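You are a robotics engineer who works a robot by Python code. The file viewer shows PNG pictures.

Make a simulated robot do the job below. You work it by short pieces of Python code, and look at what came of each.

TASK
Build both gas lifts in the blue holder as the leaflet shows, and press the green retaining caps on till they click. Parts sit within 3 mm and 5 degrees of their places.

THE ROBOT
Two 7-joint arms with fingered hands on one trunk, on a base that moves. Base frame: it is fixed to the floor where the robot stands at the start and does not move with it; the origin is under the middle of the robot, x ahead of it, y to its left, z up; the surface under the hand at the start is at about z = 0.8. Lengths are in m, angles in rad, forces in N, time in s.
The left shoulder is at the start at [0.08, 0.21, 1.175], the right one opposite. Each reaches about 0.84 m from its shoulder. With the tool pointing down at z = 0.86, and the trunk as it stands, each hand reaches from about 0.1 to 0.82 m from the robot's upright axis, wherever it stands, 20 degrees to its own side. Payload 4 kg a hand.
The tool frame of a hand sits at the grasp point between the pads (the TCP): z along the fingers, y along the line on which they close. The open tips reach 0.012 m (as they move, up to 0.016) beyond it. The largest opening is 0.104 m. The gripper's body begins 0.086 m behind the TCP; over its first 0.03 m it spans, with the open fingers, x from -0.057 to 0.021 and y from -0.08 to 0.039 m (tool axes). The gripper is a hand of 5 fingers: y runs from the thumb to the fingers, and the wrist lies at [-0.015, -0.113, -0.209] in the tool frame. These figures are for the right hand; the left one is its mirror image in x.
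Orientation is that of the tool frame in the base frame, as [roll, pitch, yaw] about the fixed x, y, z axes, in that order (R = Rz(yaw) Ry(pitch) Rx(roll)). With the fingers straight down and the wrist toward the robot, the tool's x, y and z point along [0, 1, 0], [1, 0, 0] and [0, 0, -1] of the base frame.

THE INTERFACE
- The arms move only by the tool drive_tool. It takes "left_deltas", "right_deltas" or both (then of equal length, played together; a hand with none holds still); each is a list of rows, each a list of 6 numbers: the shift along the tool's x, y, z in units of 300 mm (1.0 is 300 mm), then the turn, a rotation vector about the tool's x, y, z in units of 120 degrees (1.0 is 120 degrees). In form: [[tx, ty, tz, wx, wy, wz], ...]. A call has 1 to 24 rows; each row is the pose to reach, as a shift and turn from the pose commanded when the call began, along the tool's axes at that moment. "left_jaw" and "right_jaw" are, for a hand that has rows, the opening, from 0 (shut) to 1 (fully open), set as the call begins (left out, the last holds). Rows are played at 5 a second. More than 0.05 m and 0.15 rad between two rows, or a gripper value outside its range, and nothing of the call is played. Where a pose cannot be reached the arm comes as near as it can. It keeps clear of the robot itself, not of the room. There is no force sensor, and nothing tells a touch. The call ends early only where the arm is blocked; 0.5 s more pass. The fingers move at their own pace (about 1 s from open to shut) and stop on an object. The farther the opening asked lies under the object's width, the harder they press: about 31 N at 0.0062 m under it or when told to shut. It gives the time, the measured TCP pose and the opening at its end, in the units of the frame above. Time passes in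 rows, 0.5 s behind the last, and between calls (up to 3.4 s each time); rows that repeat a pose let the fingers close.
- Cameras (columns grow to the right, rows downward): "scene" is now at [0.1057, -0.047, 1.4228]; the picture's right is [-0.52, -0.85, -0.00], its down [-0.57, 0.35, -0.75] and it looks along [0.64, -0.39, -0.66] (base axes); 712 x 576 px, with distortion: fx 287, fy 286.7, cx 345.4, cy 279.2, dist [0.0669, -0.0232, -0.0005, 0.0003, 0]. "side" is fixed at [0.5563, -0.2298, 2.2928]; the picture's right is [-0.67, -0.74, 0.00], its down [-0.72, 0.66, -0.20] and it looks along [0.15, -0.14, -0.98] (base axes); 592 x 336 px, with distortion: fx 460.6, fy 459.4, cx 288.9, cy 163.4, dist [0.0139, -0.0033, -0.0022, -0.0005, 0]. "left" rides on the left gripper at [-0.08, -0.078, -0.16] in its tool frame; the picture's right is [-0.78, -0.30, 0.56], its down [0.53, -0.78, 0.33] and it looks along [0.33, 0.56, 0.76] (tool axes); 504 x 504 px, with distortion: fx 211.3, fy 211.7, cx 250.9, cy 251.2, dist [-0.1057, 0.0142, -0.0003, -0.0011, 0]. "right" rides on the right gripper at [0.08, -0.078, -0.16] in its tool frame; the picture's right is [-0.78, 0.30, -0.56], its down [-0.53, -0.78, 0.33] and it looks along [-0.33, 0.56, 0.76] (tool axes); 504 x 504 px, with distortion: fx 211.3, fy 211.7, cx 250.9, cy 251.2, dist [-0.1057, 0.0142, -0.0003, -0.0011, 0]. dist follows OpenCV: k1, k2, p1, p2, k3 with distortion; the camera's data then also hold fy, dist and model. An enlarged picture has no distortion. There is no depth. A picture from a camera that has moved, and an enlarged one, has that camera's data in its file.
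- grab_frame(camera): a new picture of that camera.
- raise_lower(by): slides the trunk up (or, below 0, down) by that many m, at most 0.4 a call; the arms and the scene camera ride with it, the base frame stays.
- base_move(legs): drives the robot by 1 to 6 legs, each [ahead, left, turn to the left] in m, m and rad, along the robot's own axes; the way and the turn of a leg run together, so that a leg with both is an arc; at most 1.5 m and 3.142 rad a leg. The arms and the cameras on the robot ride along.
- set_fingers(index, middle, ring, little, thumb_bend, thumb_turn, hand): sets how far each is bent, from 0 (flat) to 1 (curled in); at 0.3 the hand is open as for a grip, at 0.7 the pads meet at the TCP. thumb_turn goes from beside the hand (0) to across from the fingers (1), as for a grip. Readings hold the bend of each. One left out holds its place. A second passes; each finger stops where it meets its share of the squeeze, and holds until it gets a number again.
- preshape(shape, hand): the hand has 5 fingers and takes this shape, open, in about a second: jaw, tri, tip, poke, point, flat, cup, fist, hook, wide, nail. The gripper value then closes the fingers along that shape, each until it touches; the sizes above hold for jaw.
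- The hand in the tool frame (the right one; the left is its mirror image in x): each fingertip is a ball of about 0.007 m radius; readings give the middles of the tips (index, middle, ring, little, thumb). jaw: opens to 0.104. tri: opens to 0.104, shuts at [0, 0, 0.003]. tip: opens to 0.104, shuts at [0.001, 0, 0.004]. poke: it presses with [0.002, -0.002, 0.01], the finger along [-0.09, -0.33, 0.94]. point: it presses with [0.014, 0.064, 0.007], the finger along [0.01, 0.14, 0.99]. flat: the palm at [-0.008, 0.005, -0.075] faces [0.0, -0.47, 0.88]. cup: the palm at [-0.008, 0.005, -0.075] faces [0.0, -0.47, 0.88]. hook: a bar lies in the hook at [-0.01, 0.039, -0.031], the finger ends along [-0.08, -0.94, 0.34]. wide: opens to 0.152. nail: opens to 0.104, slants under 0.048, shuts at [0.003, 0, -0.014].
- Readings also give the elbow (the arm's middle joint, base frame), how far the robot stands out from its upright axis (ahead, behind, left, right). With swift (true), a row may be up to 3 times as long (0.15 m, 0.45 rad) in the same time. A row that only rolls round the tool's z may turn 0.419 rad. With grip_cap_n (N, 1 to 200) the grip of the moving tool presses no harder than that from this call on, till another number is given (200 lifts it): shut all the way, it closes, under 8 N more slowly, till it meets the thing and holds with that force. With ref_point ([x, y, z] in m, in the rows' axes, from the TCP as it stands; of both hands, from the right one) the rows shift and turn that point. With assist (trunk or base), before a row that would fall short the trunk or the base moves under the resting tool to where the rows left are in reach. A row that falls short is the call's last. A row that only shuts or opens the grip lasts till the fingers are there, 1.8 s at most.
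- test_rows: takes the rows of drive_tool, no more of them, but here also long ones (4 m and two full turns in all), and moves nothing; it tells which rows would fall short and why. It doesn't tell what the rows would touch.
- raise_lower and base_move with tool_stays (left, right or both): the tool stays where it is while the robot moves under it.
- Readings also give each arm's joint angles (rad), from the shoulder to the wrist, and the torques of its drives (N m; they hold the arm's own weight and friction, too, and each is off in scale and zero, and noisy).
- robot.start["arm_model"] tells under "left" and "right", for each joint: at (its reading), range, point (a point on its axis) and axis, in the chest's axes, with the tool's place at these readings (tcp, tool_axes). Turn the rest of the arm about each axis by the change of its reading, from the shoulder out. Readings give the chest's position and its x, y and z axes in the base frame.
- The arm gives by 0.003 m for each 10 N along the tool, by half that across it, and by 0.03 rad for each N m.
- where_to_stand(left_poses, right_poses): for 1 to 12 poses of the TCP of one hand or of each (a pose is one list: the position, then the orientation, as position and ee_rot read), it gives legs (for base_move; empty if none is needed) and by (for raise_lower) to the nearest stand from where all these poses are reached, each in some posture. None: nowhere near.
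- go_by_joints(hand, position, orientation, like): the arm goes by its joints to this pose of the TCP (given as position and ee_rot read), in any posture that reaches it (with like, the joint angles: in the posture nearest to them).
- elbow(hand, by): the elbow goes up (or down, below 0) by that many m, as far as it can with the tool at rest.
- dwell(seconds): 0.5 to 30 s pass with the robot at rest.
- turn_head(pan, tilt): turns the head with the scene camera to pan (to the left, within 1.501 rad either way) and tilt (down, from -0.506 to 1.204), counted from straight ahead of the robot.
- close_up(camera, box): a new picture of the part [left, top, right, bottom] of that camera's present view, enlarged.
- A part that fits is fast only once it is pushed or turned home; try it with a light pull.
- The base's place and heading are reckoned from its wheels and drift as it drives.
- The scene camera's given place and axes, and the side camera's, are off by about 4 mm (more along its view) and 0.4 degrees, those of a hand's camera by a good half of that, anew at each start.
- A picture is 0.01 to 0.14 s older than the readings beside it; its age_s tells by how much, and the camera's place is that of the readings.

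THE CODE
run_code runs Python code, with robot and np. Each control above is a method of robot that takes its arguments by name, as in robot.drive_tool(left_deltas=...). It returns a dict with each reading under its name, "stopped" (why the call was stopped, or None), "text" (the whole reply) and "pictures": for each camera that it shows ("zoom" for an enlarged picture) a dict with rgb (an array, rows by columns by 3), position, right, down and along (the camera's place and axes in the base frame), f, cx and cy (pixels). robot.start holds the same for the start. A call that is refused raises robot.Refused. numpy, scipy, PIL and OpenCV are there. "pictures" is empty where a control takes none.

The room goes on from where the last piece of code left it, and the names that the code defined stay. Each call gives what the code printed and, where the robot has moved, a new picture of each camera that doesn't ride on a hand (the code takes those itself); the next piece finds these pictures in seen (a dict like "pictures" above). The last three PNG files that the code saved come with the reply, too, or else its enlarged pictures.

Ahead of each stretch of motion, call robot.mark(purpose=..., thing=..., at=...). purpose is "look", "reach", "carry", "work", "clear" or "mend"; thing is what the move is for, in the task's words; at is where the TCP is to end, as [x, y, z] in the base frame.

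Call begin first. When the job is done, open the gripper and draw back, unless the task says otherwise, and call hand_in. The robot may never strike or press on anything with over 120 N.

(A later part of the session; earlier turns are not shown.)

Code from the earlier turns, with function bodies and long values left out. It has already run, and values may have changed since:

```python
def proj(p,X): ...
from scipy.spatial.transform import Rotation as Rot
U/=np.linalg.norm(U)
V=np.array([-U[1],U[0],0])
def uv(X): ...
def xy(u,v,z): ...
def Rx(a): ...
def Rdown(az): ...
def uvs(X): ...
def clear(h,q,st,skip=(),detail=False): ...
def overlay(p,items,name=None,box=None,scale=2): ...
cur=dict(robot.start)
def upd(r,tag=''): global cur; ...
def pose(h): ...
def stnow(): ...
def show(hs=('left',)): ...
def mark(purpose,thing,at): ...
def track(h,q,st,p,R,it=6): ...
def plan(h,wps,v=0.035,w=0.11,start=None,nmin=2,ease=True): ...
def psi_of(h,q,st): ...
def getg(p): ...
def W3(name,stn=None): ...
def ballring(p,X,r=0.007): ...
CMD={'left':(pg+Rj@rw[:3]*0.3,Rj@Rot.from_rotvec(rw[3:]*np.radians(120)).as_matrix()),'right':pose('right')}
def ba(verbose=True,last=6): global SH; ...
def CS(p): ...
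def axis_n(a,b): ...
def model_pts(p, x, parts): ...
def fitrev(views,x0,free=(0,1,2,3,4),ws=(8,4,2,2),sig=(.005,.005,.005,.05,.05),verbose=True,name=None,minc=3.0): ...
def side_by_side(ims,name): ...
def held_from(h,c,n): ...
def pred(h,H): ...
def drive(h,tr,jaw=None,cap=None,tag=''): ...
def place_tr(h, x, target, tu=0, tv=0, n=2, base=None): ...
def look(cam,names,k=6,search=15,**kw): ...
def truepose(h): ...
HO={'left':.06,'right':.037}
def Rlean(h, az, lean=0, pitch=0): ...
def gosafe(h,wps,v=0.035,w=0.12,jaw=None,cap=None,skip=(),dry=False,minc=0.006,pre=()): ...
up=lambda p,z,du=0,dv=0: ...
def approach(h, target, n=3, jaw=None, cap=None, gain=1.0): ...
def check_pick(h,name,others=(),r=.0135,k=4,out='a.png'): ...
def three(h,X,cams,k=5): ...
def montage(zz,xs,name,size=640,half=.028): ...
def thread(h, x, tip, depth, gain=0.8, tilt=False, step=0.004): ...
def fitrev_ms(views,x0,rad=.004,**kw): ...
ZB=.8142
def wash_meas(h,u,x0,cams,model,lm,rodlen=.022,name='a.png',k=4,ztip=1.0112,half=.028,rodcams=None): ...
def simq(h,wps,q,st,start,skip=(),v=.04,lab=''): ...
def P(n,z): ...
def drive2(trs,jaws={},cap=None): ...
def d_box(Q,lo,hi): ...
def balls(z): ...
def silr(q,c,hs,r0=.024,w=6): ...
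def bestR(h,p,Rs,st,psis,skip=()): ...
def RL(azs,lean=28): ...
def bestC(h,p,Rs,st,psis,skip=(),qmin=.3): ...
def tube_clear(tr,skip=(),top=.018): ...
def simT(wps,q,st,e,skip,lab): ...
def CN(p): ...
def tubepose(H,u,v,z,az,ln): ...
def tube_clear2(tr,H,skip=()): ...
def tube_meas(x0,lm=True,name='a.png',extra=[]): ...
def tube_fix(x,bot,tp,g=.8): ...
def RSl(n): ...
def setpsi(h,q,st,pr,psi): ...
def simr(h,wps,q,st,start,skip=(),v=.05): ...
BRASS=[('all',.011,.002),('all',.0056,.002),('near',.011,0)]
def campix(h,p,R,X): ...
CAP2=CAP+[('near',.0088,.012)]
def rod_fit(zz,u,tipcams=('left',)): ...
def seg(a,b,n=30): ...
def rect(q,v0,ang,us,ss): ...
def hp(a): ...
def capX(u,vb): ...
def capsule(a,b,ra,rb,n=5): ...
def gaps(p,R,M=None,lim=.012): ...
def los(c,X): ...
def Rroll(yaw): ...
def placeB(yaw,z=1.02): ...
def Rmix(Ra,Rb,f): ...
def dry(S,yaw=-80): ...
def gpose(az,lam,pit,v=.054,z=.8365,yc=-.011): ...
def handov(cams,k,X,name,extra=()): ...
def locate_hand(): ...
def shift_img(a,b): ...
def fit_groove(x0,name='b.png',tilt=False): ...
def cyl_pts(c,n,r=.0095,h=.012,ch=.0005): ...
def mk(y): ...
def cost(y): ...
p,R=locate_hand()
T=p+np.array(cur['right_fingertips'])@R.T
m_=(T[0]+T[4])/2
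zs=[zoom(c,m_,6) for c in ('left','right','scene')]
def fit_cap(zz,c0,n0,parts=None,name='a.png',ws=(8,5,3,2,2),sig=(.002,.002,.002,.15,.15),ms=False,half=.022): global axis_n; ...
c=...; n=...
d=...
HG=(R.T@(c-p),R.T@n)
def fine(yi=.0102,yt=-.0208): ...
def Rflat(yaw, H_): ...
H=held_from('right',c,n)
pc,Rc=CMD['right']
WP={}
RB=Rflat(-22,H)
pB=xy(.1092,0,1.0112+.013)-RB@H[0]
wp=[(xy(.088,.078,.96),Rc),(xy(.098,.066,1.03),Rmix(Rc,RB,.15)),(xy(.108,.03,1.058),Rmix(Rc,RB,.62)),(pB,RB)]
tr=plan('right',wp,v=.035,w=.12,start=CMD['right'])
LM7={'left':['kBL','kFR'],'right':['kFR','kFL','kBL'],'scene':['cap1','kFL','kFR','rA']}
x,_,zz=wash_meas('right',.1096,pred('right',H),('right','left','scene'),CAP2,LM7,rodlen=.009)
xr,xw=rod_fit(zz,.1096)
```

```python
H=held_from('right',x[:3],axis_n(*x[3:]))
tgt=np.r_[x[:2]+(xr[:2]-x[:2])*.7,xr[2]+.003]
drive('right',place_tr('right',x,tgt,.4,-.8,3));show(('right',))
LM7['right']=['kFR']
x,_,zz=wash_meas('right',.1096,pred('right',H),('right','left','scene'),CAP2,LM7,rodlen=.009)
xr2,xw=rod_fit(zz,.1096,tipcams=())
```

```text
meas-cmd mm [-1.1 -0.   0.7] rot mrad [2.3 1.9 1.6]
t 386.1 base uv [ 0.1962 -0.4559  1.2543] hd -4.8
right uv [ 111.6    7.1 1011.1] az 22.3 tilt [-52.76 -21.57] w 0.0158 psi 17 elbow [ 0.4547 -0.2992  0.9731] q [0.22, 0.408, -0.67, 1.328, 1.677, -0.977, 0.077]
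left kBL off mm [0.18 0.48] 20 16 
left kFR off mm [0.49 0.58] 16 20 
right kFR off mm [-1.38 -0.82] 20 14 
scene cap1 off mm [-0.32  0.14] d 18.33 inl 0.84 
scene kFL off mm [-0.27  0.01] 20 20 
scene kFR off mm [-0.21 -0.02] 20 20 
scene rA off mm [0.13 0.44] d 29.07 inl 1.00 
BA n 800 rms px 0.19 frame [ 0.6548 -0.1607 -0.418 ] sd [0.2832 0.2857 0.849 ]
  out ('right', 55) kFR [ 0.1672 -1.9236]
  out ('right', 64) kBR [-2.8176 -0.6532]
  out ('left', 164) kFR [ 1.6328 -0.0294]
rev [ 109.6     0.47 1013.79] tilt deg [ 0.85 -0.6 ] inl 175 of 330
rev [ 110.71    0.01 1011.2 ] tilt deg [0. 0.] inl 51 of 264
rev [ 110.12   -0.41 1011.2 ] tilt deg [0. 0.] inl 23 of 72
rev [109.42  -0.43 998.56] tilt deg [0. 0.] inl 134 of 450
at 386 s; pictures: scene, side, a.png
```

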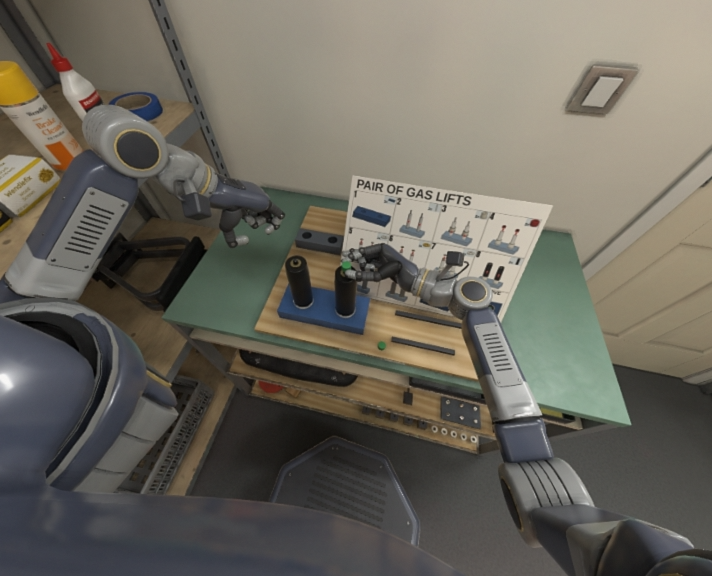

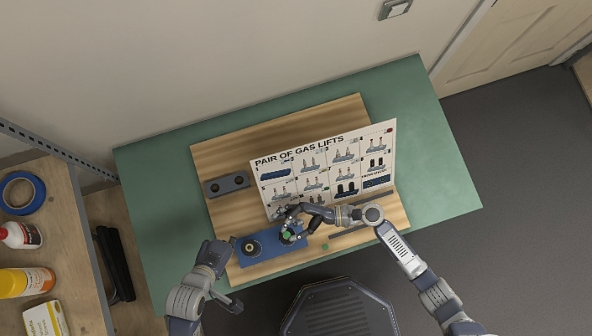

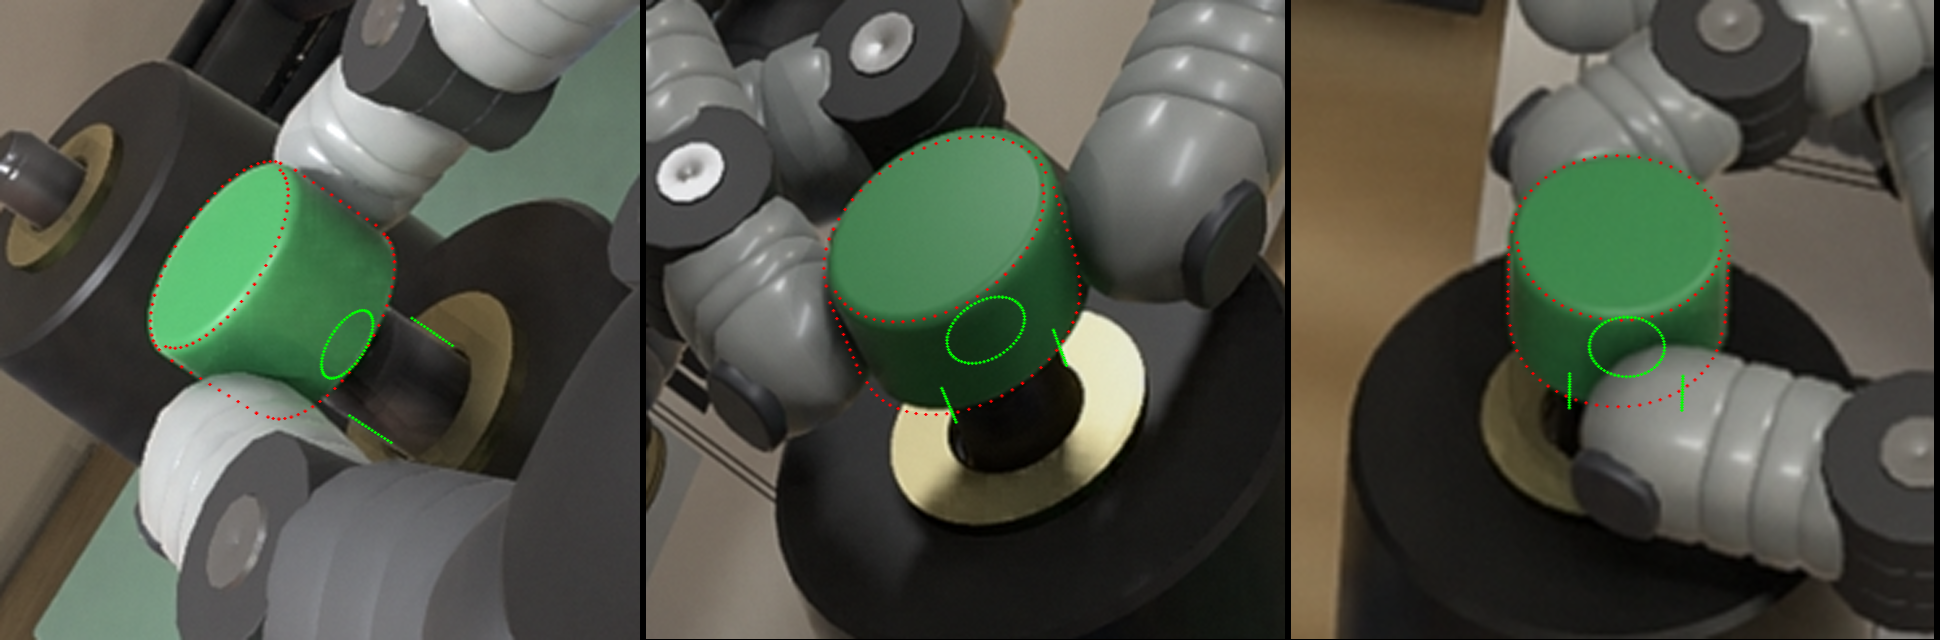

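```python
H=held_from('right',x[:3],axis_n(*x[3:]))
thread('right',x,xr[:3],.0058,gain=.7,step=.003);print(cur['right_fingertips'])
print('pred',np.round(uv(pred('right',H)[:3])*1000,1))
x,_,zz=wash_meas('right',.1096,pred('right',H),('right','left','scene'),CAP2,LM7,rodlen=.009)
montage(zz,[(x,CAP2)],'a.png')
```

```text
meas-cmd mm [-1.6 -1.2 -1.1] rot mrad [2.5 0.1 0.7]
t 387.2 base uv [ 0.1963 -0.4558  1.2543] hd -4.8
right uv [ 111.6    5.4 1000.9] az 22.2 tilt [-52.79 -21.51] w 0.0158 psi 17 elbow [ 0.4525 -0.3029  0.9701] q [0.215, 0.396, -0.665, 1.307, 1.688, -0.977, 0.04]
[[0.0077, 0.0102, 0.0048], [-0.0092, -0.0036, -0.047], [-0.0273, 0.0594, 0.0], [-0.0425, 0.0562, -0.019], [0.0094, -0.0208, 0.0022]]
pred [ 109.5   -1.3 1003.6]
left kBL off mm [0.26 0.48] 20 17 
left kFR off mm [0.55 0.59] 18 20 
right kFR off mm [-0.74  0.76] 20 19 
scene cap1 off mm [-0.31  0.24] d 18.35 inl 0.83 
scene kFL off mm [-0.25  0.1 ] 20 20 
scene kFR off mm [-0.2   0.07] 20 20 
scene rA off mm [0.15 0.54] d 29.05 inl 1.00 
BA n 807 rms px 0.19 frame [ 0.6548 -0.1607 -0.4181] sd [0.2772 0.2807 0.8434]
  out ('right', 55) kFR [ 0.1697 -1.9196]
  out ('right', 64) kBR [-2.8225 -0.6545]
  out ('left', 164) kFR [ 1.6358 -0.0291]
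rev [ 109.41   -1.25 1004.93] tilt deg [-0.45 -1.02] inl 179 of 330
rev [ 109.01   -2.65 1011.2 ] tilt deg [0. 0.] inl 32 of 264
at 387 s; pictures: scene, side, a.png
```

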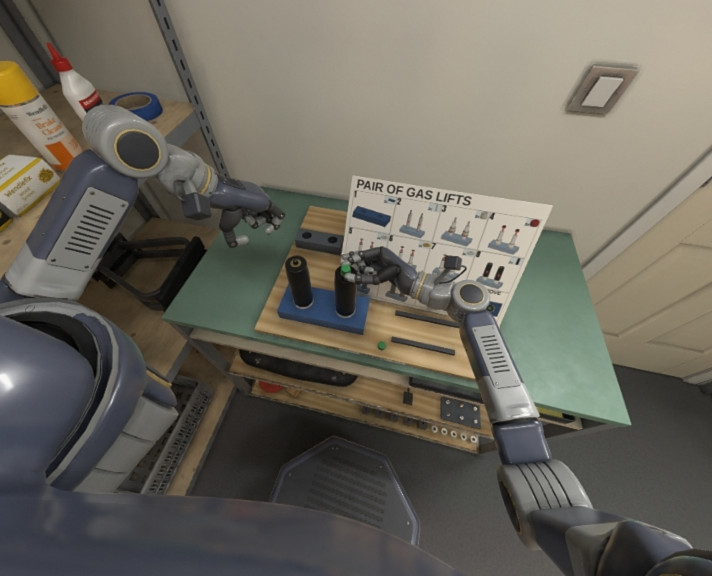

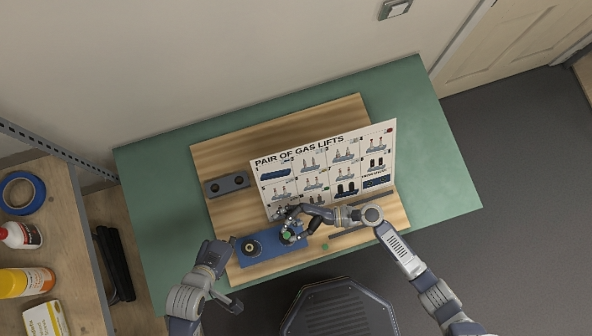

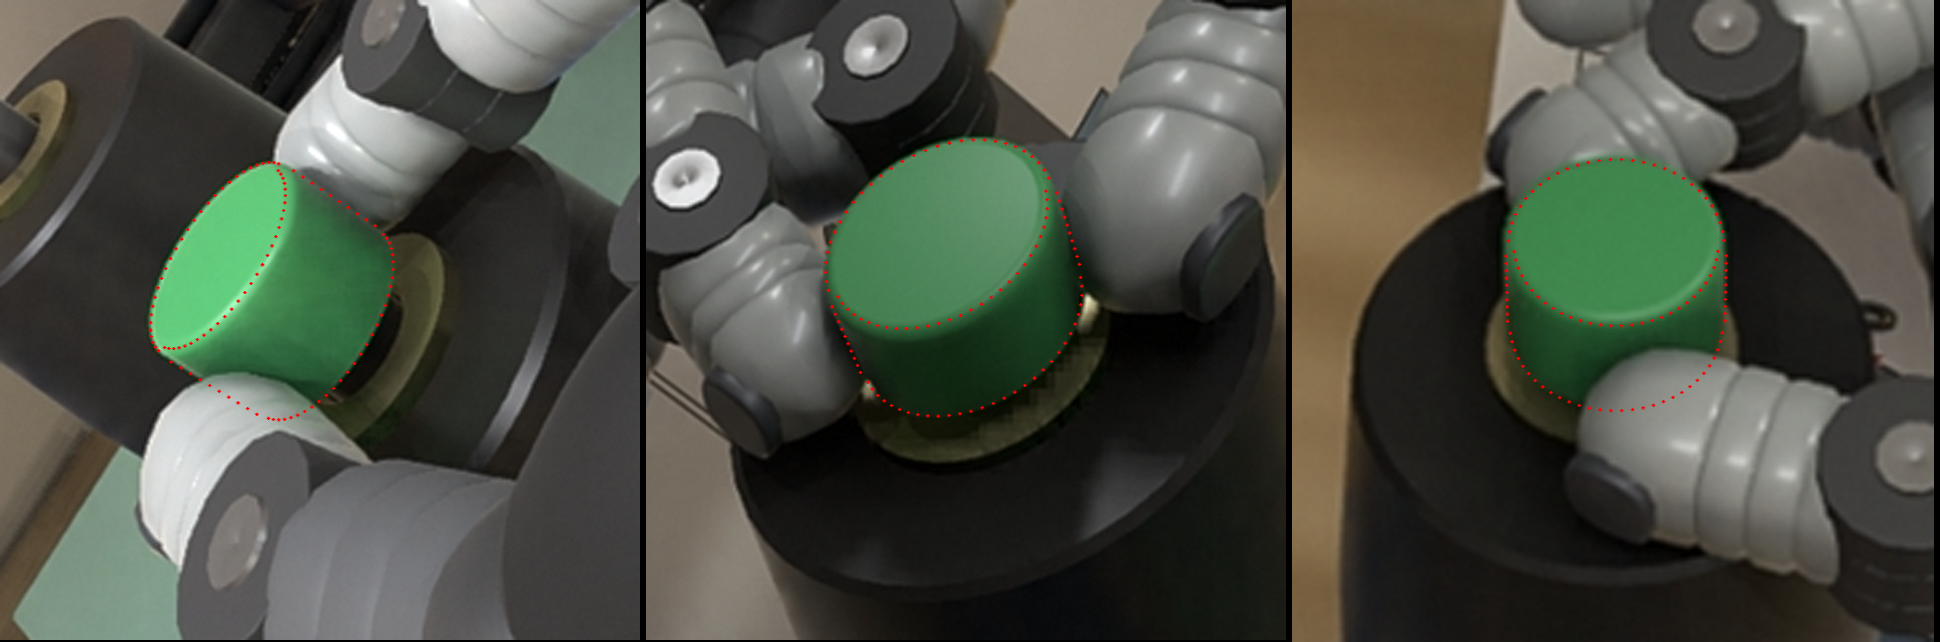

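```python
mark('clear','first green retaining cap',pose('right')[0])
r=upd(robot.set_fingers(index=.58,thumb_bend=.49,hand='right'))
print(cur['right_fingertips'],cur['right_bend'],cur['right_grip_width'])
x,_,zz=wash_meas('right',.1096,np.r_[xy(.1095,-.0005,1.0035),0,0],('right','left','scene'),CAP2,LM7,rodlen=.009)
xw=fitrev([(CS(z),BRASS) for z in zz],np.r_[xy(.1095,0,.999),0,0],free=(0,1,2),ws=(8,5,3,2))
montage(zz,[(x,CAP2),(xw,BRASS)],'a.png')
```

```text
[[0.0067, 0.0227, 0.0051], [-0.0092, -0.0036, -0.047], [-0.0273, 0.0594, 0.0], [-0.0425, 0.0562, -0.019], [0.0076, -0.0358, 0.0028]] [0.57, 0.93, 0.3, 0.31, 0.48, 0.96] 0.0447
left kBL off mm [0.26 0.38] 20 16 
left kFR off mm [0.54 0.54] 18 20 
right kFR off mm [-0.72  0.79] 20 19 
scene cap1 off mm [-0.27  0.14] d 18.32 inl 0.86 
scene kFL off mm [-0.23 -0.02] 20 20 
scene kFR off mm [-0.17 -0.03] 20 20 
scene rA off mm [0.15 0.38] d 29.07 inl 1.00 
BA n 814 rms px 0.19 frame [ 0.6549 -0.1607 -0.4182] sd [0.2723 0.2765 0.8388]
  out ('right', 55) kFR [ 0.1722 -1.9167]
  out ('right', 64) kBR [-2.8266 -0.6545]
  out ('left', 164) kFR [ 1.6379 -0.03  ]
rev [ 109.87   -0.62 1003.26] tilt deg [ 1.66 -1.34] inl 186 of 330
rev [ 109.12   -3.32 1011.2 ] tilt deg [0. 0.] inl 32 of 264
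rev [109.39  -0.69 998.86] tilt deg [0. 0.] inl 141 of 450
at 388 s; pictures: scene, side, a.png
```

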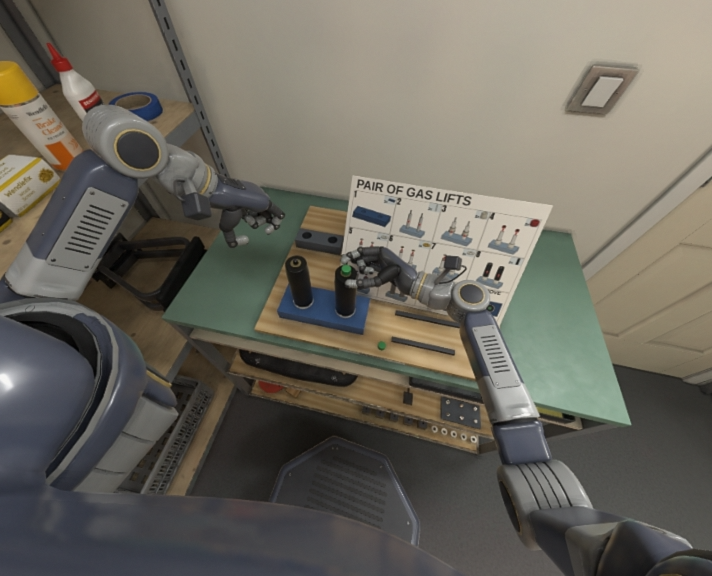

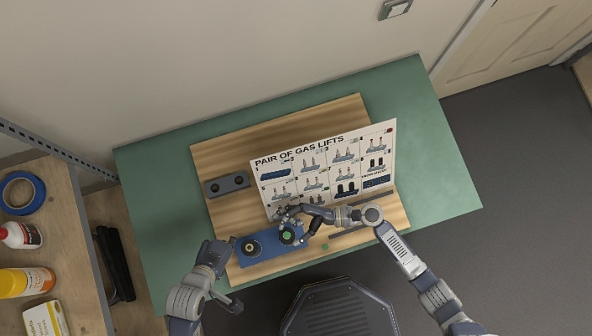

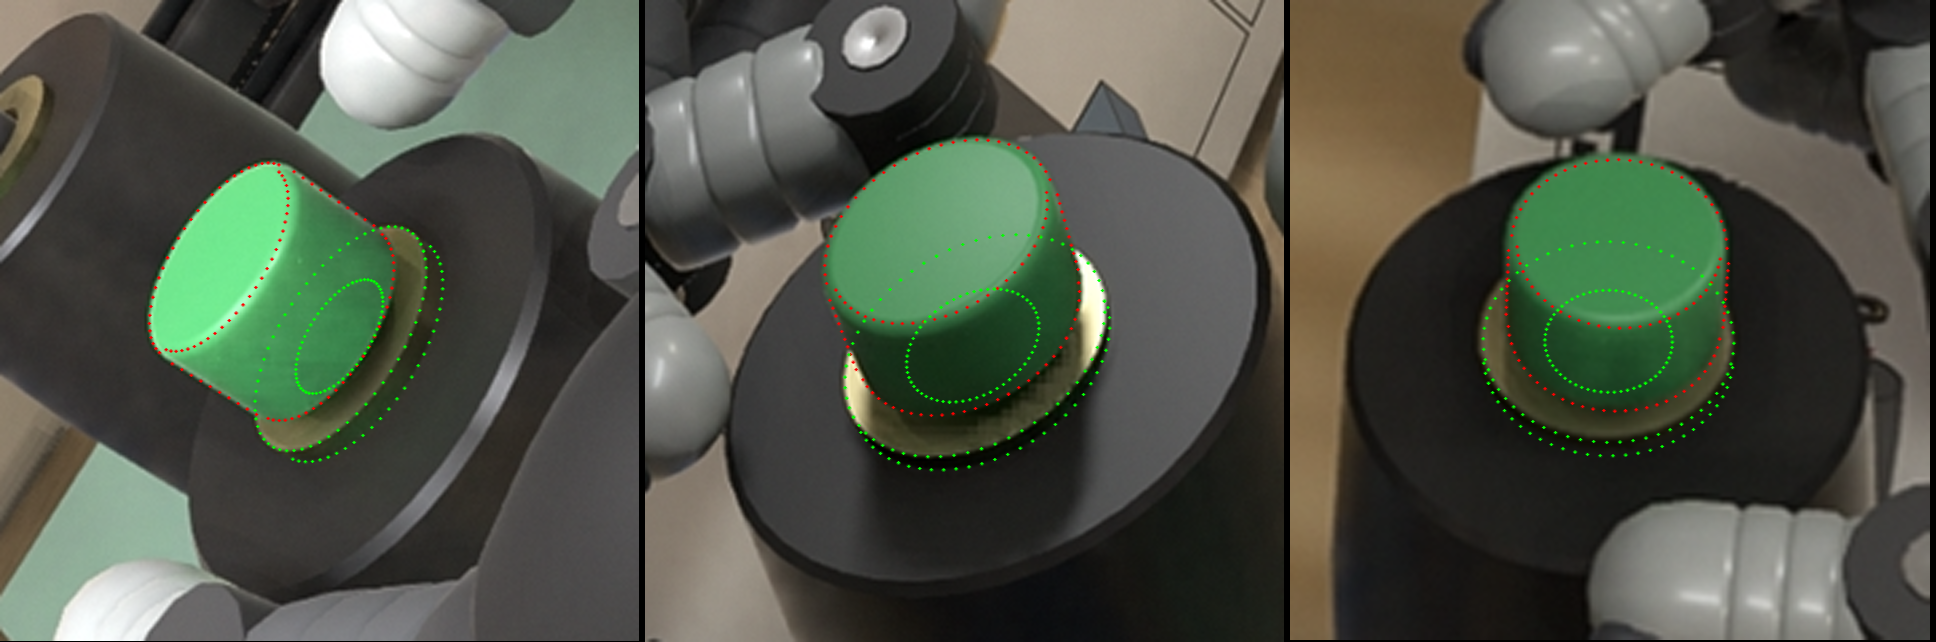

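```python
xB_loose=x.copy();xwB=xw.copy()
for (u,v,z,az,pit) in [(-.14,.02,1.04,-45,0),(-.14,.02,1.04,-35,0),(-.135,.02,1.05,-35,-5),(-.14,.03,1.05,-25,0)]:
    R=Rlean('left',az,0,pit);p=xy(u,v,z)
    print((u,v,z,az,pit),[campix('left',p,R,X) for X in (xy(0,0,1.011),xy(.11,0,1.011))], 'cam',np.round(uv(p+R@[-.08,-.078,-.16]),3))
    q_,_=simq('left',[(p,R)],np.array(cur['left_joint angles']),stnow(),CMD['left']);print('    ',round(clear('left',q_,stnow(),(),True)['shelf']*1000))
pc,Rc=CMD['right'];HO['right']=.034
for az1,azA in((55,45),(65,55)):
    R1=Rdown(az1);pw=pc-.04*Rc[:,2]+[0,0,.006]
    q_,e=simq('right',[(pw,Rc),(xy(.205,-.03,.975),Rmix(Rc,R1,.45)),(xy(.218,-.062,.90),Rmix(Rc,R1,.93)),(P('cap1',.85),R1)],np.array(cur['right_joint angles']),stnow(),CMD['right'],skip=('B',),lab='to cap1');print(np.round(q_,2))
    q_,e=simq('right',[(P('cap1',.828),R1)],q_,stnow(),e,lab='down')
    q_,e=simq('right',[(xy(.205,-.075,.93),R1),(xy(.13,-.065,1.045),Rdown((az1+azA)/2)),(xy(.04,-.02,1.052),Rdown(azA)),(xy(0,0,1.03),Rdown(azA))],q_,stnow(),e,lab='A');print(np.round(q_,2))
```

```text
(-0.14, 0.02, 1.04, -45, 0) [array([329., 174., 252.]), array([356.,  90., 325.])] cam [-0.139 -0.092  1.2  ]
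    rows 4 err 0.000 lim j5 0.46 psi 51 {}
     57
(-0.14, 0.02, 1.04, -35, 0) [array([352., 177., 241.]), array([400.,  83., 310.])] cam [-0.119 -0.09   1.2  ]
    rows 4 err 0.000 lim j0 0.43 psi 51 {}
     59
(-0.135, 0.02, 1.05, -35, -5) [array([349., 182., 244.]), array([396.,  86., 308.])] cam [-0.106 -0.078  1.216]
    rows 4 err 0.000 lim j5 0.45 psi 54 {}
     50
(-0.14, 0.03, 1.05, -25, 0) [array([387., 195., 235.]), array([465.,  92., 299.])] cam [-0.1   -0.075  1.21 ]
    rows 4 err 0.000 lim j0 0.44 psi 51 {}
     57
   to cap1 rows 18 err 0.000 lim j5 0.60 psi 14 {}
[ 0.59  0.23 -1.16  1.75  0.48 -1.25 -0.43]
   down rows 3 err 0.000 lim j5 0.77 psi 12 {'B': 47, 'hB': 47}
   A rows 12 err 0.000 lim j5 0.34 psi 43 {'B': 34, 'A': 18, 'hB': 34, 'hA': 18}
[-0.39  1.09 -0.88  1.28  0.57 -1.41  0.42]
   to cap1 rows 18 err 0.000 lim j5 0.58 psi 19 {}
[ 0.57  0.31 -1.15  1.7   0.64 -1.28 -0.59]
   down rows 3 err 0.000 lim j5 0.74 psi 17 {'B': 45, 'hB': 45}
   A rows 12 err 0.000 lim j5 0.39 psi 43 {'B': 34, 'A': 18, 'hB': 34, 'hA': 18}
[-0.35  1.1  -0.88  1.26  0.7  -1.35  0.22]
at 388 s; pictures: none, as the robot has not moved
```

```python
R1=Rdown(58);pw=pc-.045*Rc[:,2]+[0,0,.007]
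plk=(xy(-.14,.02,1.04),Rlean('left',-42,0,0))
trR=plan('right',[(pw,Rmix(Rc,R1,.04))],v=.022,start=CMD['right']);trL=plan('left',[plk],v=.035,start=CMD['left']);print(len(trR),len(trL))
mark('clear','first green retaining cap',pw)
drive2({'right':trR,'left':trL})
c1=W3('cap1');mark('reach','second green retaining cap',np.r_[c1[:2],.827])
gosafe('right',[(xy(.205,-.03,.975),Rmix(Rc,R1,.45)),(xy(.216,-.062,.90),Rmix(Rc,R1,.93)),(P('cap1',.85),R1)],v=.04,w=.13,jaw=.034/.104,cap=20)
print(cur['right_fingertips'])
d=check_pick('right','cap1',['kFR','kBR'],r=.0093,k=3)
```

```text
4 5
right meas-cmd [-0.3 -0.7 -0.2]
left meas-cmd [-1.8 -1.1 -0.5]
t 389.8 base uv [ 0.1964 -0.4559  1.2541] hd -4.8
right uv [ 154.3   22.6 1013.4] az 23.4 tilt [-52.02 -22.29] w 0.0449 psi 19 elbow [ 0.4719 -0.2883  0.9803] q [0.312, 0.475, -0.675, 1.293, 1.688, -1.091, 0.054]
left uv [-141.8   18.9 1039.5] az -41.7 tilt [-0.15  0.09] w 0.0325 psi 51 elbow [-0.2637 -0.3186  1.1011] q [1.429, 1.075, -1.075, 1.672, 1.436, -1.518, -0.576]
rows 14 err 0.0000 lim 0.62 psi 18 q [ 0.62  0.27 -1.21  1.74  0.54 -1.25 -0.46] {'leaf': 0.056, 'B': 0.024, 'body': 0.07}
      hand {'B': 24}
  meas-cmd mm [-0.8  0.   0.5] rot mrad [2.  0.6 2.1]
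t 393.1 base uv [ 0.1964 -0.4559  1.254 ] hd -4.8
right uv [213.5 -64.  850.5] az 58.1 tilt [-0.09 -0.08] w 0.0347 psi 18 elbow [ 0.4752 -0.3488  0.9658] q [0.635, 0.281, -1.229, 1.747, 0.552, -1.248, -0.454]
[[0.0001, 0.0243, 0.0047], [-0.0092, -0.0036, -0.047], [-0.0251, -0.0069, -0.0567], [-0.0364, -0.0088, -0.0621], [0.0004, -0.0248, 0.0025]]
right cap1 off mm [0.45 0.14] d 18.25 inl 0.82 
right kFR off mm [ 0.71 -0.08] 20 14 
right kBR no edges
BA n 816 rms px 0.19 frame [ 0.6549 -0.1607 -0.4182] sd [0.2715 0.2749 0.8382]
('right', 181) true-given (tool axes) [-0.3  2.8 -0.8] true cam in read tool [  79.8  -76.7 -160.3] rot [ 0.2 -0.   0.1]
  out ('right', 55) kFR [ 0.1731 -1.9194]
  out ('right', 64) kBR [-2.8273 -0.6535]
  out ('left', 164) kFR [ 1.6385 -0.0286]
true [214.1 -64.1 851.7] part in tool [-0.1 -0.1 25.2] tips [0.0001, 0.0243, 0.0047] [0.0004, -0.0248, 0.0025]
at 393 s; pictures: scene, side, a.png
```

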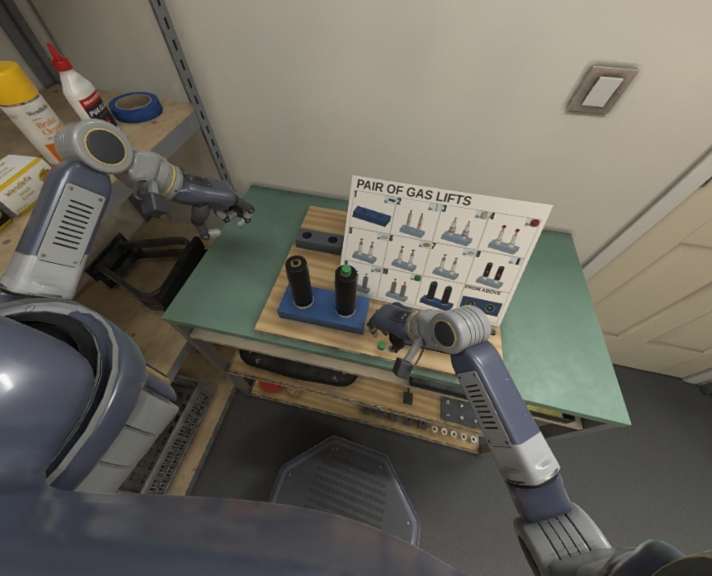

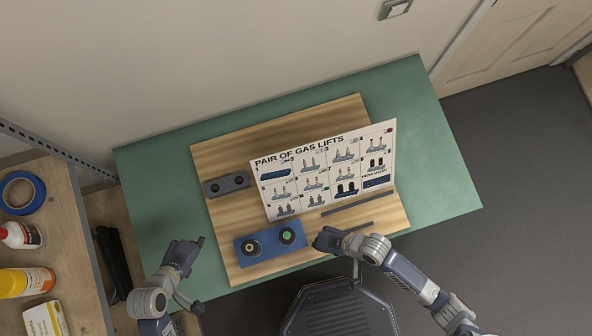

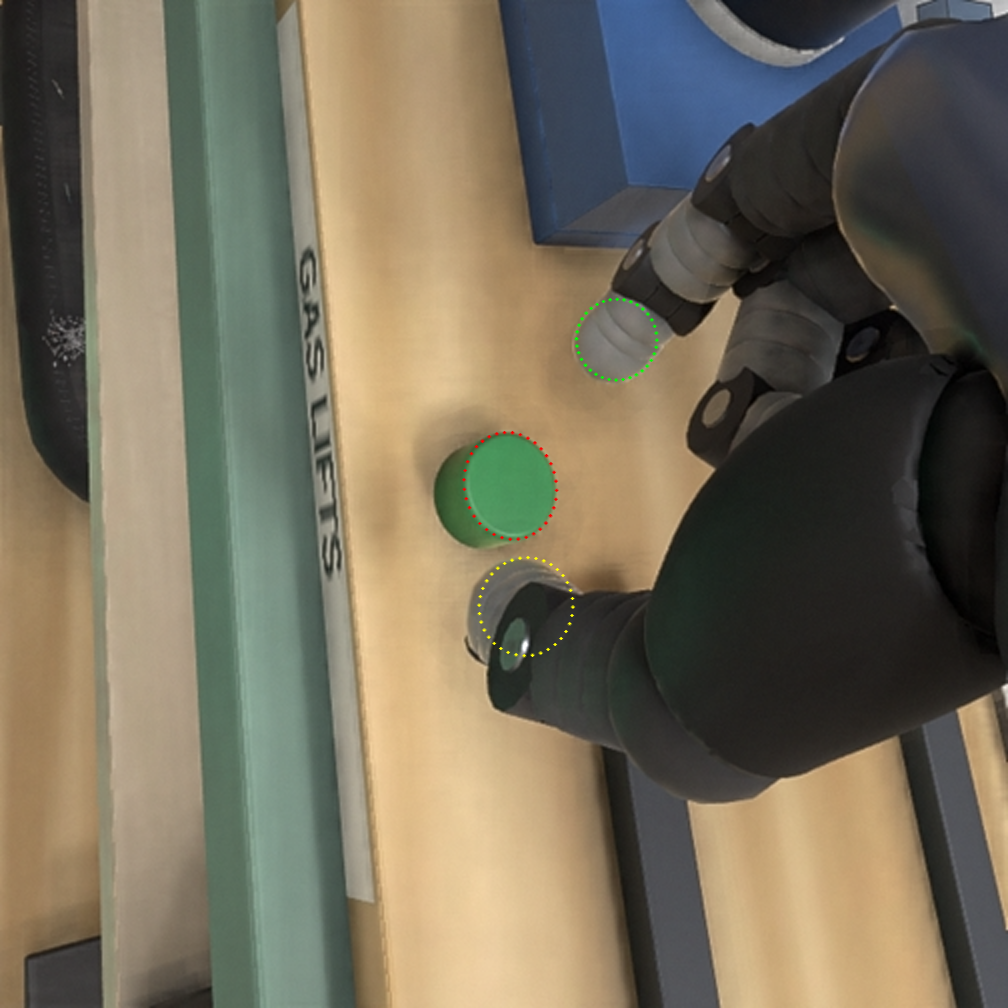

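```python
mid=np.array([.0003,-.0003,.0036])
tg=np.r_[W3('cap1')[:2],ZB+.0089]-truepose('right')[1]@mid
approach('right',tg,n=3,gain=.85)
d=check_pick('right','cap1',['kFR'],r=.0093,k=4)
p,R=truepose('right');print('mid',np.round(uv(p+R@mid)*1000,1),'cap',np.round(uv(W3('cap1'))*1000,1))
```

```text
shift [  0.    0.4 -25. ]
  meas-cmd mm [-0.3 -0.6  1.9] rot mrad [2.  0.6 2.1]
t 393.9 base uv [ 0.1964 -0.4559  1.2541] hd -4.8
right uv [213.9 -64.2 826.9] az 58.1 tilt [-0.09 -0.08] w 0.0348 psi 16 elbow [ 0.4693 -0.3623  0.9617] q [0.661, 0.236, -1.241, 1.689, 0.534, -1.19, -0.515]
right cap1 off mm [0.14 0.3 ] d 18.22 inl 0.77 
right kFR no edges
BA n 817 rms px 0.19 frame [ 0.6549 -0.1607 -0.4182] sd [0.271  0.2734 0.8379]
('right', 182) true-given (tool axes) [-0.7  2.8 -0.1] true cam in read tool [  80.8  -76.1 -160.9] rot [ 0.  -0.1  0. ]
  out ('right', 55) kFR [ 0.173  -1.9197]
  out ('right', 64) kBR [-2.828  -0.6534]
  out ('left', 164) kFR [ 1.6387 -0.0287]
true [213.7 -64.4 828.9] part in tool [-0.6 -0.3  2.4] tips [0.0001, 0.0243, 0.0047] [0.0004, -0.0248, 0.0025]
mid [213.8 -64.8 825.3] cap [214.3 -64.  826.5]
at 394 s; pictures: scene, side, a.png
```

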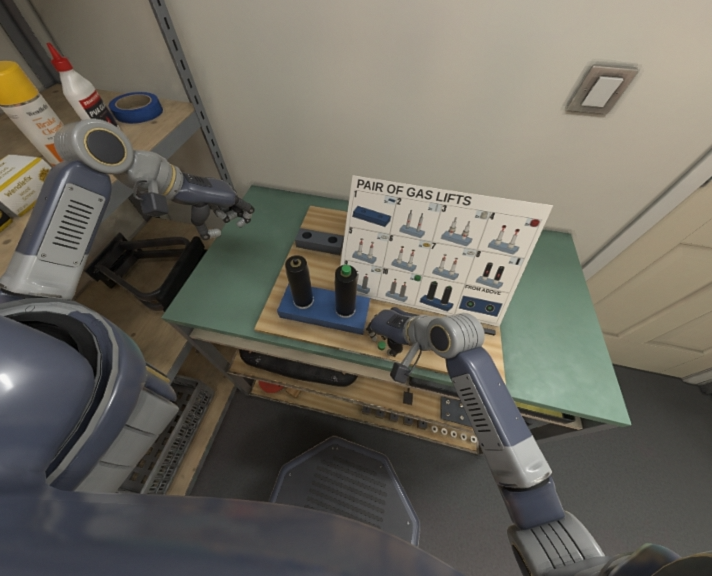

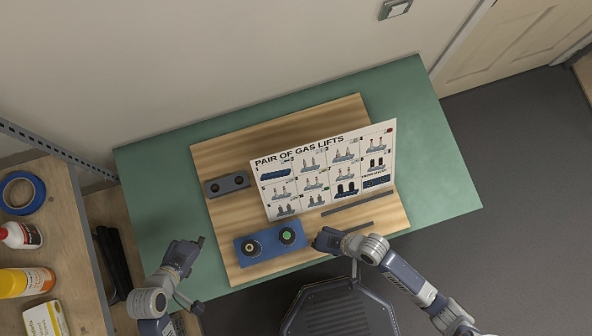

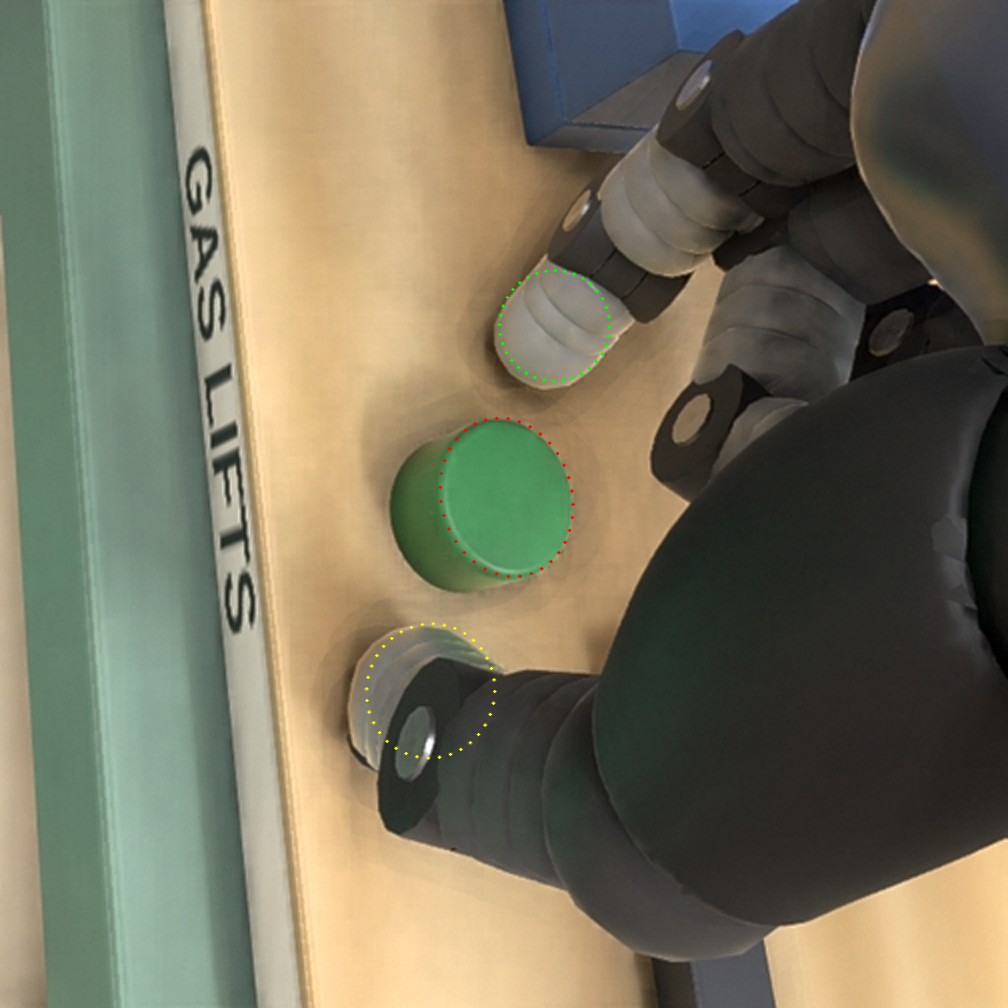

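```python
pc,Rc=CMD['right'];Rn=Rc@Rx(-np.radians(3));pn=pc+Rc@mid-Rn@mid+.0003*U+.0005*V-[0,0,.0012]
drive('right',[(pn,Rn)]*5,jaw=0,cap=8);show(('right',));print(cur['right_fingertips'])
zz=three('right',W3('cap1'),('right','scene'),4)
look('scene',['kFL','kFR','rA'],search=6);look('right',['kFR'],search=8);ba(False,last=0)
x=fitrev_ms([(CS(z),CAP2) for z in zz],np.r_[W3('cap1')[:2],ZB,0,0],rad=.002,ws=(6,4,2,2),sig=(.003,.003,.001,.05,.05));montage(zz,[(x,CAP2)],'a.png')
```

```text
meas-cmd mm [ 0.5 -2.6  5.4] rot mrad [-5.2  9.5  1.1]
t 395.4 base uv [ 0.1964 -0.4559  1.2531] hd -4.8
right uv [215.2 -65.9 829.2] az 58.1 tilt [-2.05  1.21] w 0.0117 psi 12 elbow [ 0.461  -0.3733  0.958 ] q [0.728, 0.182, -1.244, 1.703, 0.546, -1.175, -0.592]
[[0.0013, 0.0095, 0.0043], [-0.0092, -0.0036, -0.047], [-0.0251, -0.0069, -0.0567], [-0.0364, -0.0088, -0.0621], [-0.0006, -0.0231, 0.0037]]
scene kFL off mm [-0.19  0.01] 20 20 
scene kFR off mm [-0.13  0.03] 20 15 
scene rA off mm [0.17 0.38] d 29.07 inl 1.00 
right kFR off mm [ 0.08 -1.54] 20 18 
BA n 821 rms px 0.19 frame [ 0.6549 -0.1607 -0.4183] sd [0.2695 0.2705 0.8357]
  out ('right', 55) kFR [ 0.1757 -1.9173]
  out ('right', 64) kBR [-2.8286 -0.6562]
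  out ('left', 164) kFR [ 1.6396 -0.0247]
rev [216.51 -63.82 813.34] tilt deg [-27.58  11.7 ] inl 43 of 220
at 395 s; pictures: scene, side, a.png
```

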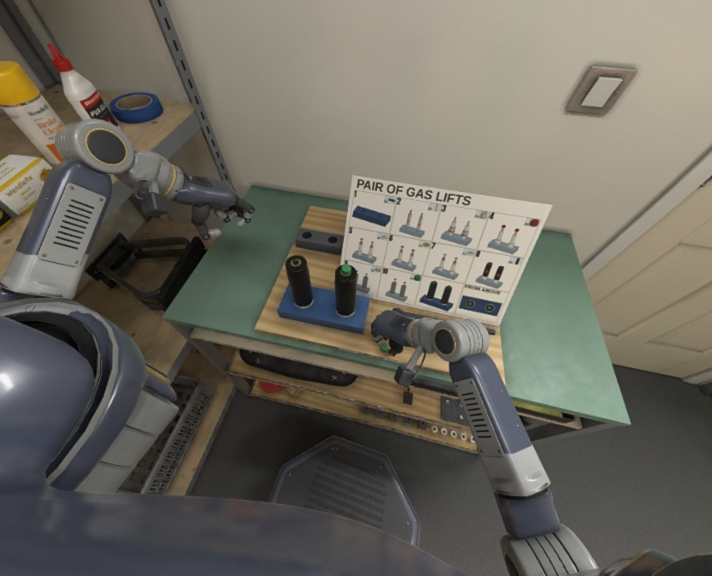

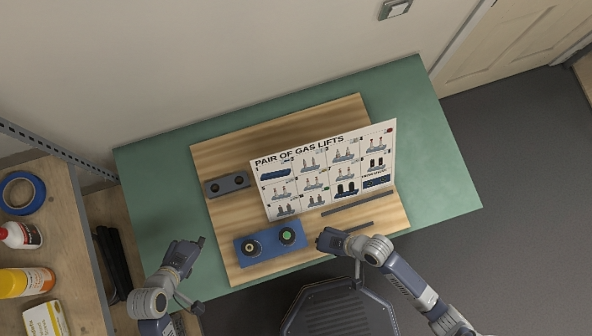

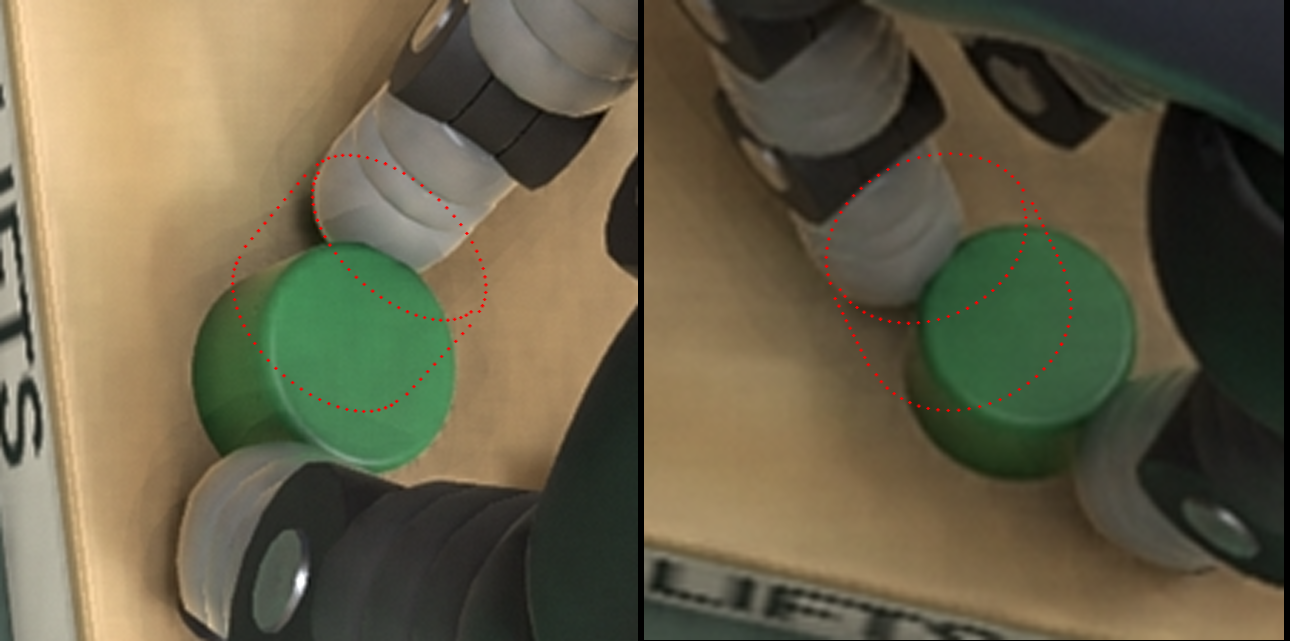

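```python
p,R=truepose('right');T=p+np.array(cur['right_fingertips'])@R.T;m_=(T[0]+T[4])/2
x=fitrev_ms([(CS(z),CAP2) for z in zz],np.r_[m_[:2],ZB,0,0],rad=.002,ws=(6,4,2,2),sig=(.003,.003,.001,.05,.05))
ims=[]
for z in zz:
    q=CS(z);c=x[:3]+[0,0,.008];hp_=.028*q['f']/((c-q['position'])@q['along']);cc=proj(q,c)[0]
    ims.append(overlay(q,[model_pts(q,x,CAP2)[0],ballring(q,T[0],.007),ballring(q,T[4],.008)],box=(cc[0]-hp_,cc[1]-hp_,cc[0]+hp_,cc[1]+hp_),scale=800/2/hp_))
side_by_side(ims,'a.png');print(np.round(uvs(T[[0,4]])*1000,1),np.round(uv(p)*1000,1))
```

```text
rev [220.84 -68.04 813.24] tilt deg [ 0.79 -0.93] inl 148 of 220
[[206.8 -61.2 826.2]
 [235.5 -76.8 825.4]] [215.7 -65.2 830.1]
at 395 s; pictures: a.png
```

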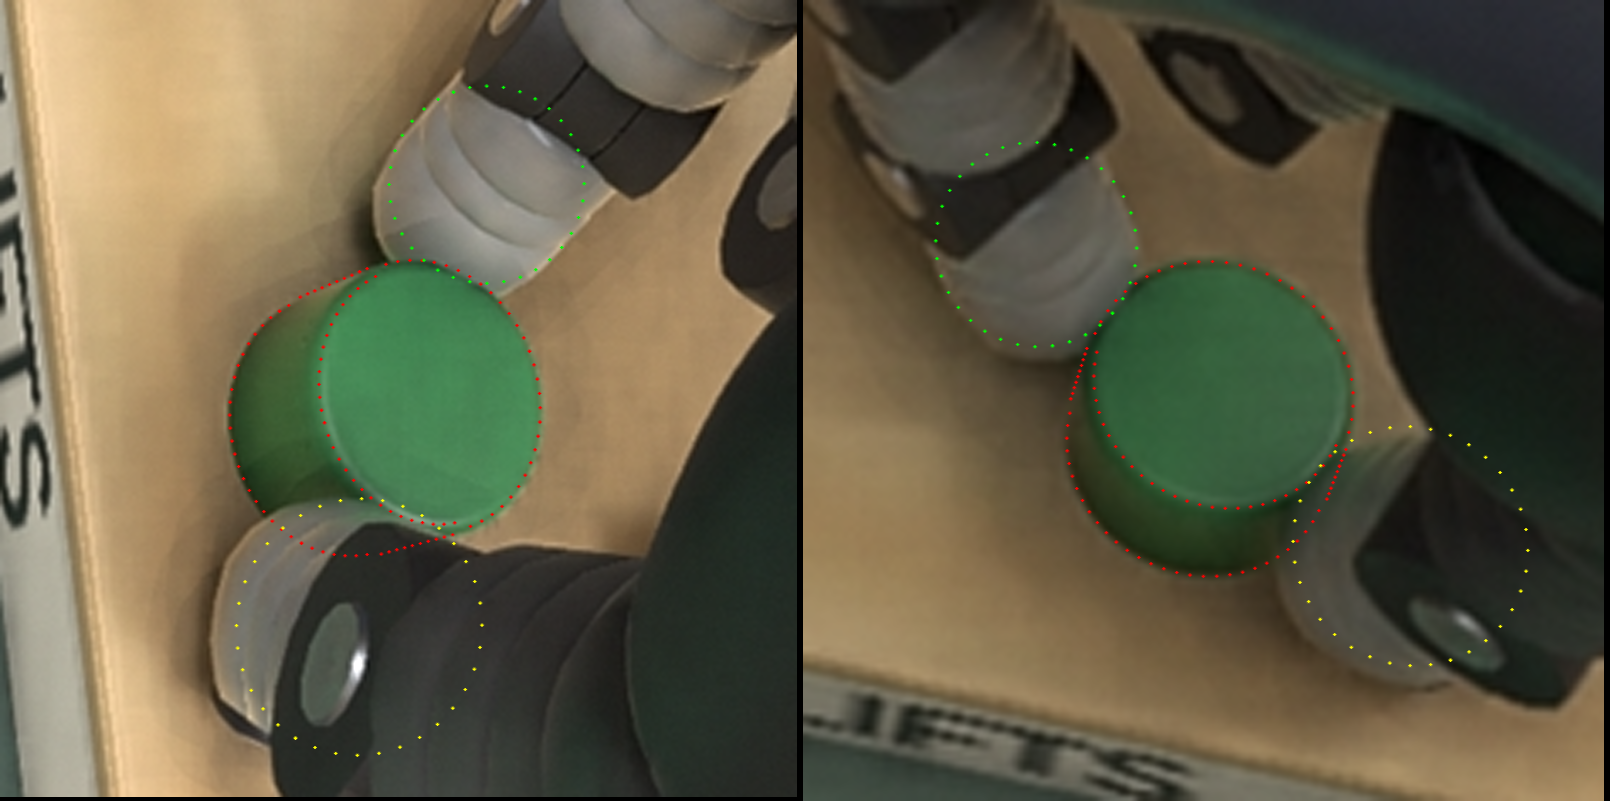

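```python
H=held_from('right',x[:3]+[0,0,.001],axis_n(*x[3:]))
mark('carry','second green retaining cap',xy(0,0,1.02))
pc,Rc=CMD['right']
drive('right',[(up(pc,dz),Rc) for dz in (.008,.016,.024,.028)]);show(('right',));print(cur['right_fingertips'])
look('scene',['kFL','kFR','rA'],search=6);look('right',['kFR'],search=8);ba(False,last=0)
p,R=truepose('right');T=p+np.array(cur['right_fingertips'])@R.T;m_=(T[0]+T[4])/2
zz=three('right',m_,('right','scene'),4)
x=fitrev_ms([(CS(z),CAP2) for z in zz],np.r_[m_-[0,0,.011],0,0],rad=.002,ws=(8,5,3,2,2),sig=(.003,.003,.003,.1,.1))
ims=[]
for z in zz:
    q=CS(z);c=x[:3]+[0,0,.008];hp_=.028*q['f']/((c-q['position'])@q['along']);cc=proj(q,c)[0]
    ims.append(overlay(q,[model_pts(q,x,CAP2)[0],ballring(q,T[0],.007),ballring(q,T[4],.008)],box=(cc[0]-hp_,cc[1]-hp_,cc[0]+hp_,cc[1]+hp_),scale=800/2/hp_))
side_by_side(ims,'a.png');print(np.round(uvs(T[[0,4]])*1000,1),np.round(uv(p)*1000,1))
```

```text
meas-cmd mm [ 0.2 -1.8  0.5] rot mrad [-0.7  6.5  1.1]
t 396.6 base uv [ 0.1964 -0.4558  1.2542] hd -4.8
right uv [215.  -65.1 852.3] az 58.1 tilt [-2.36  1.27] w 0.0113 psi 14 elbow [ 0.4666 -0.3685  0.9587] q [0.698, 0.215, -1.227, 1.766, 0.557, -1.229, -0.538]
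[[0.0013, 0.0095, 0.0043], [-0.0088, -0.0029, -0.0574], [-0.0251, -0.0055, -0.0653], [-0.0367, -0.0071, -0.0695], [0.0008, -0.0182, 0.0028]]
scene kFL off mm [-0.25 -0.05] 20 20 
scene kFR off mm [-0.3  -0.11] 20 16 
scene rA off mm [0.07 0.31] d 29.10 inl 1.00 
right kFR off mm [ 0.2  -0.37] 20 20 
BA n 825 rms px 0.19 frame [ 0.6549 -0.1607 -0.4183] sd [0.2682 0.2679 0.8337]
  out ('right', 55) kFR [ 0.1782 -1.9155]
  out ('right', 64) kBR [-2.8315 -0.6593]
  out ('left', 164) kFR [ 1.6413 -0.0205]
rev [218.95 -66.75 839.57] tilt deg [-0.15 -1.31] inl 138 of 220
[[205.7 -60.5 849.5]
 [229.5 -74.8 849.6]] [214.6 -64.6 853.3]
at 397 s; pictures: scene, side, a.png
```

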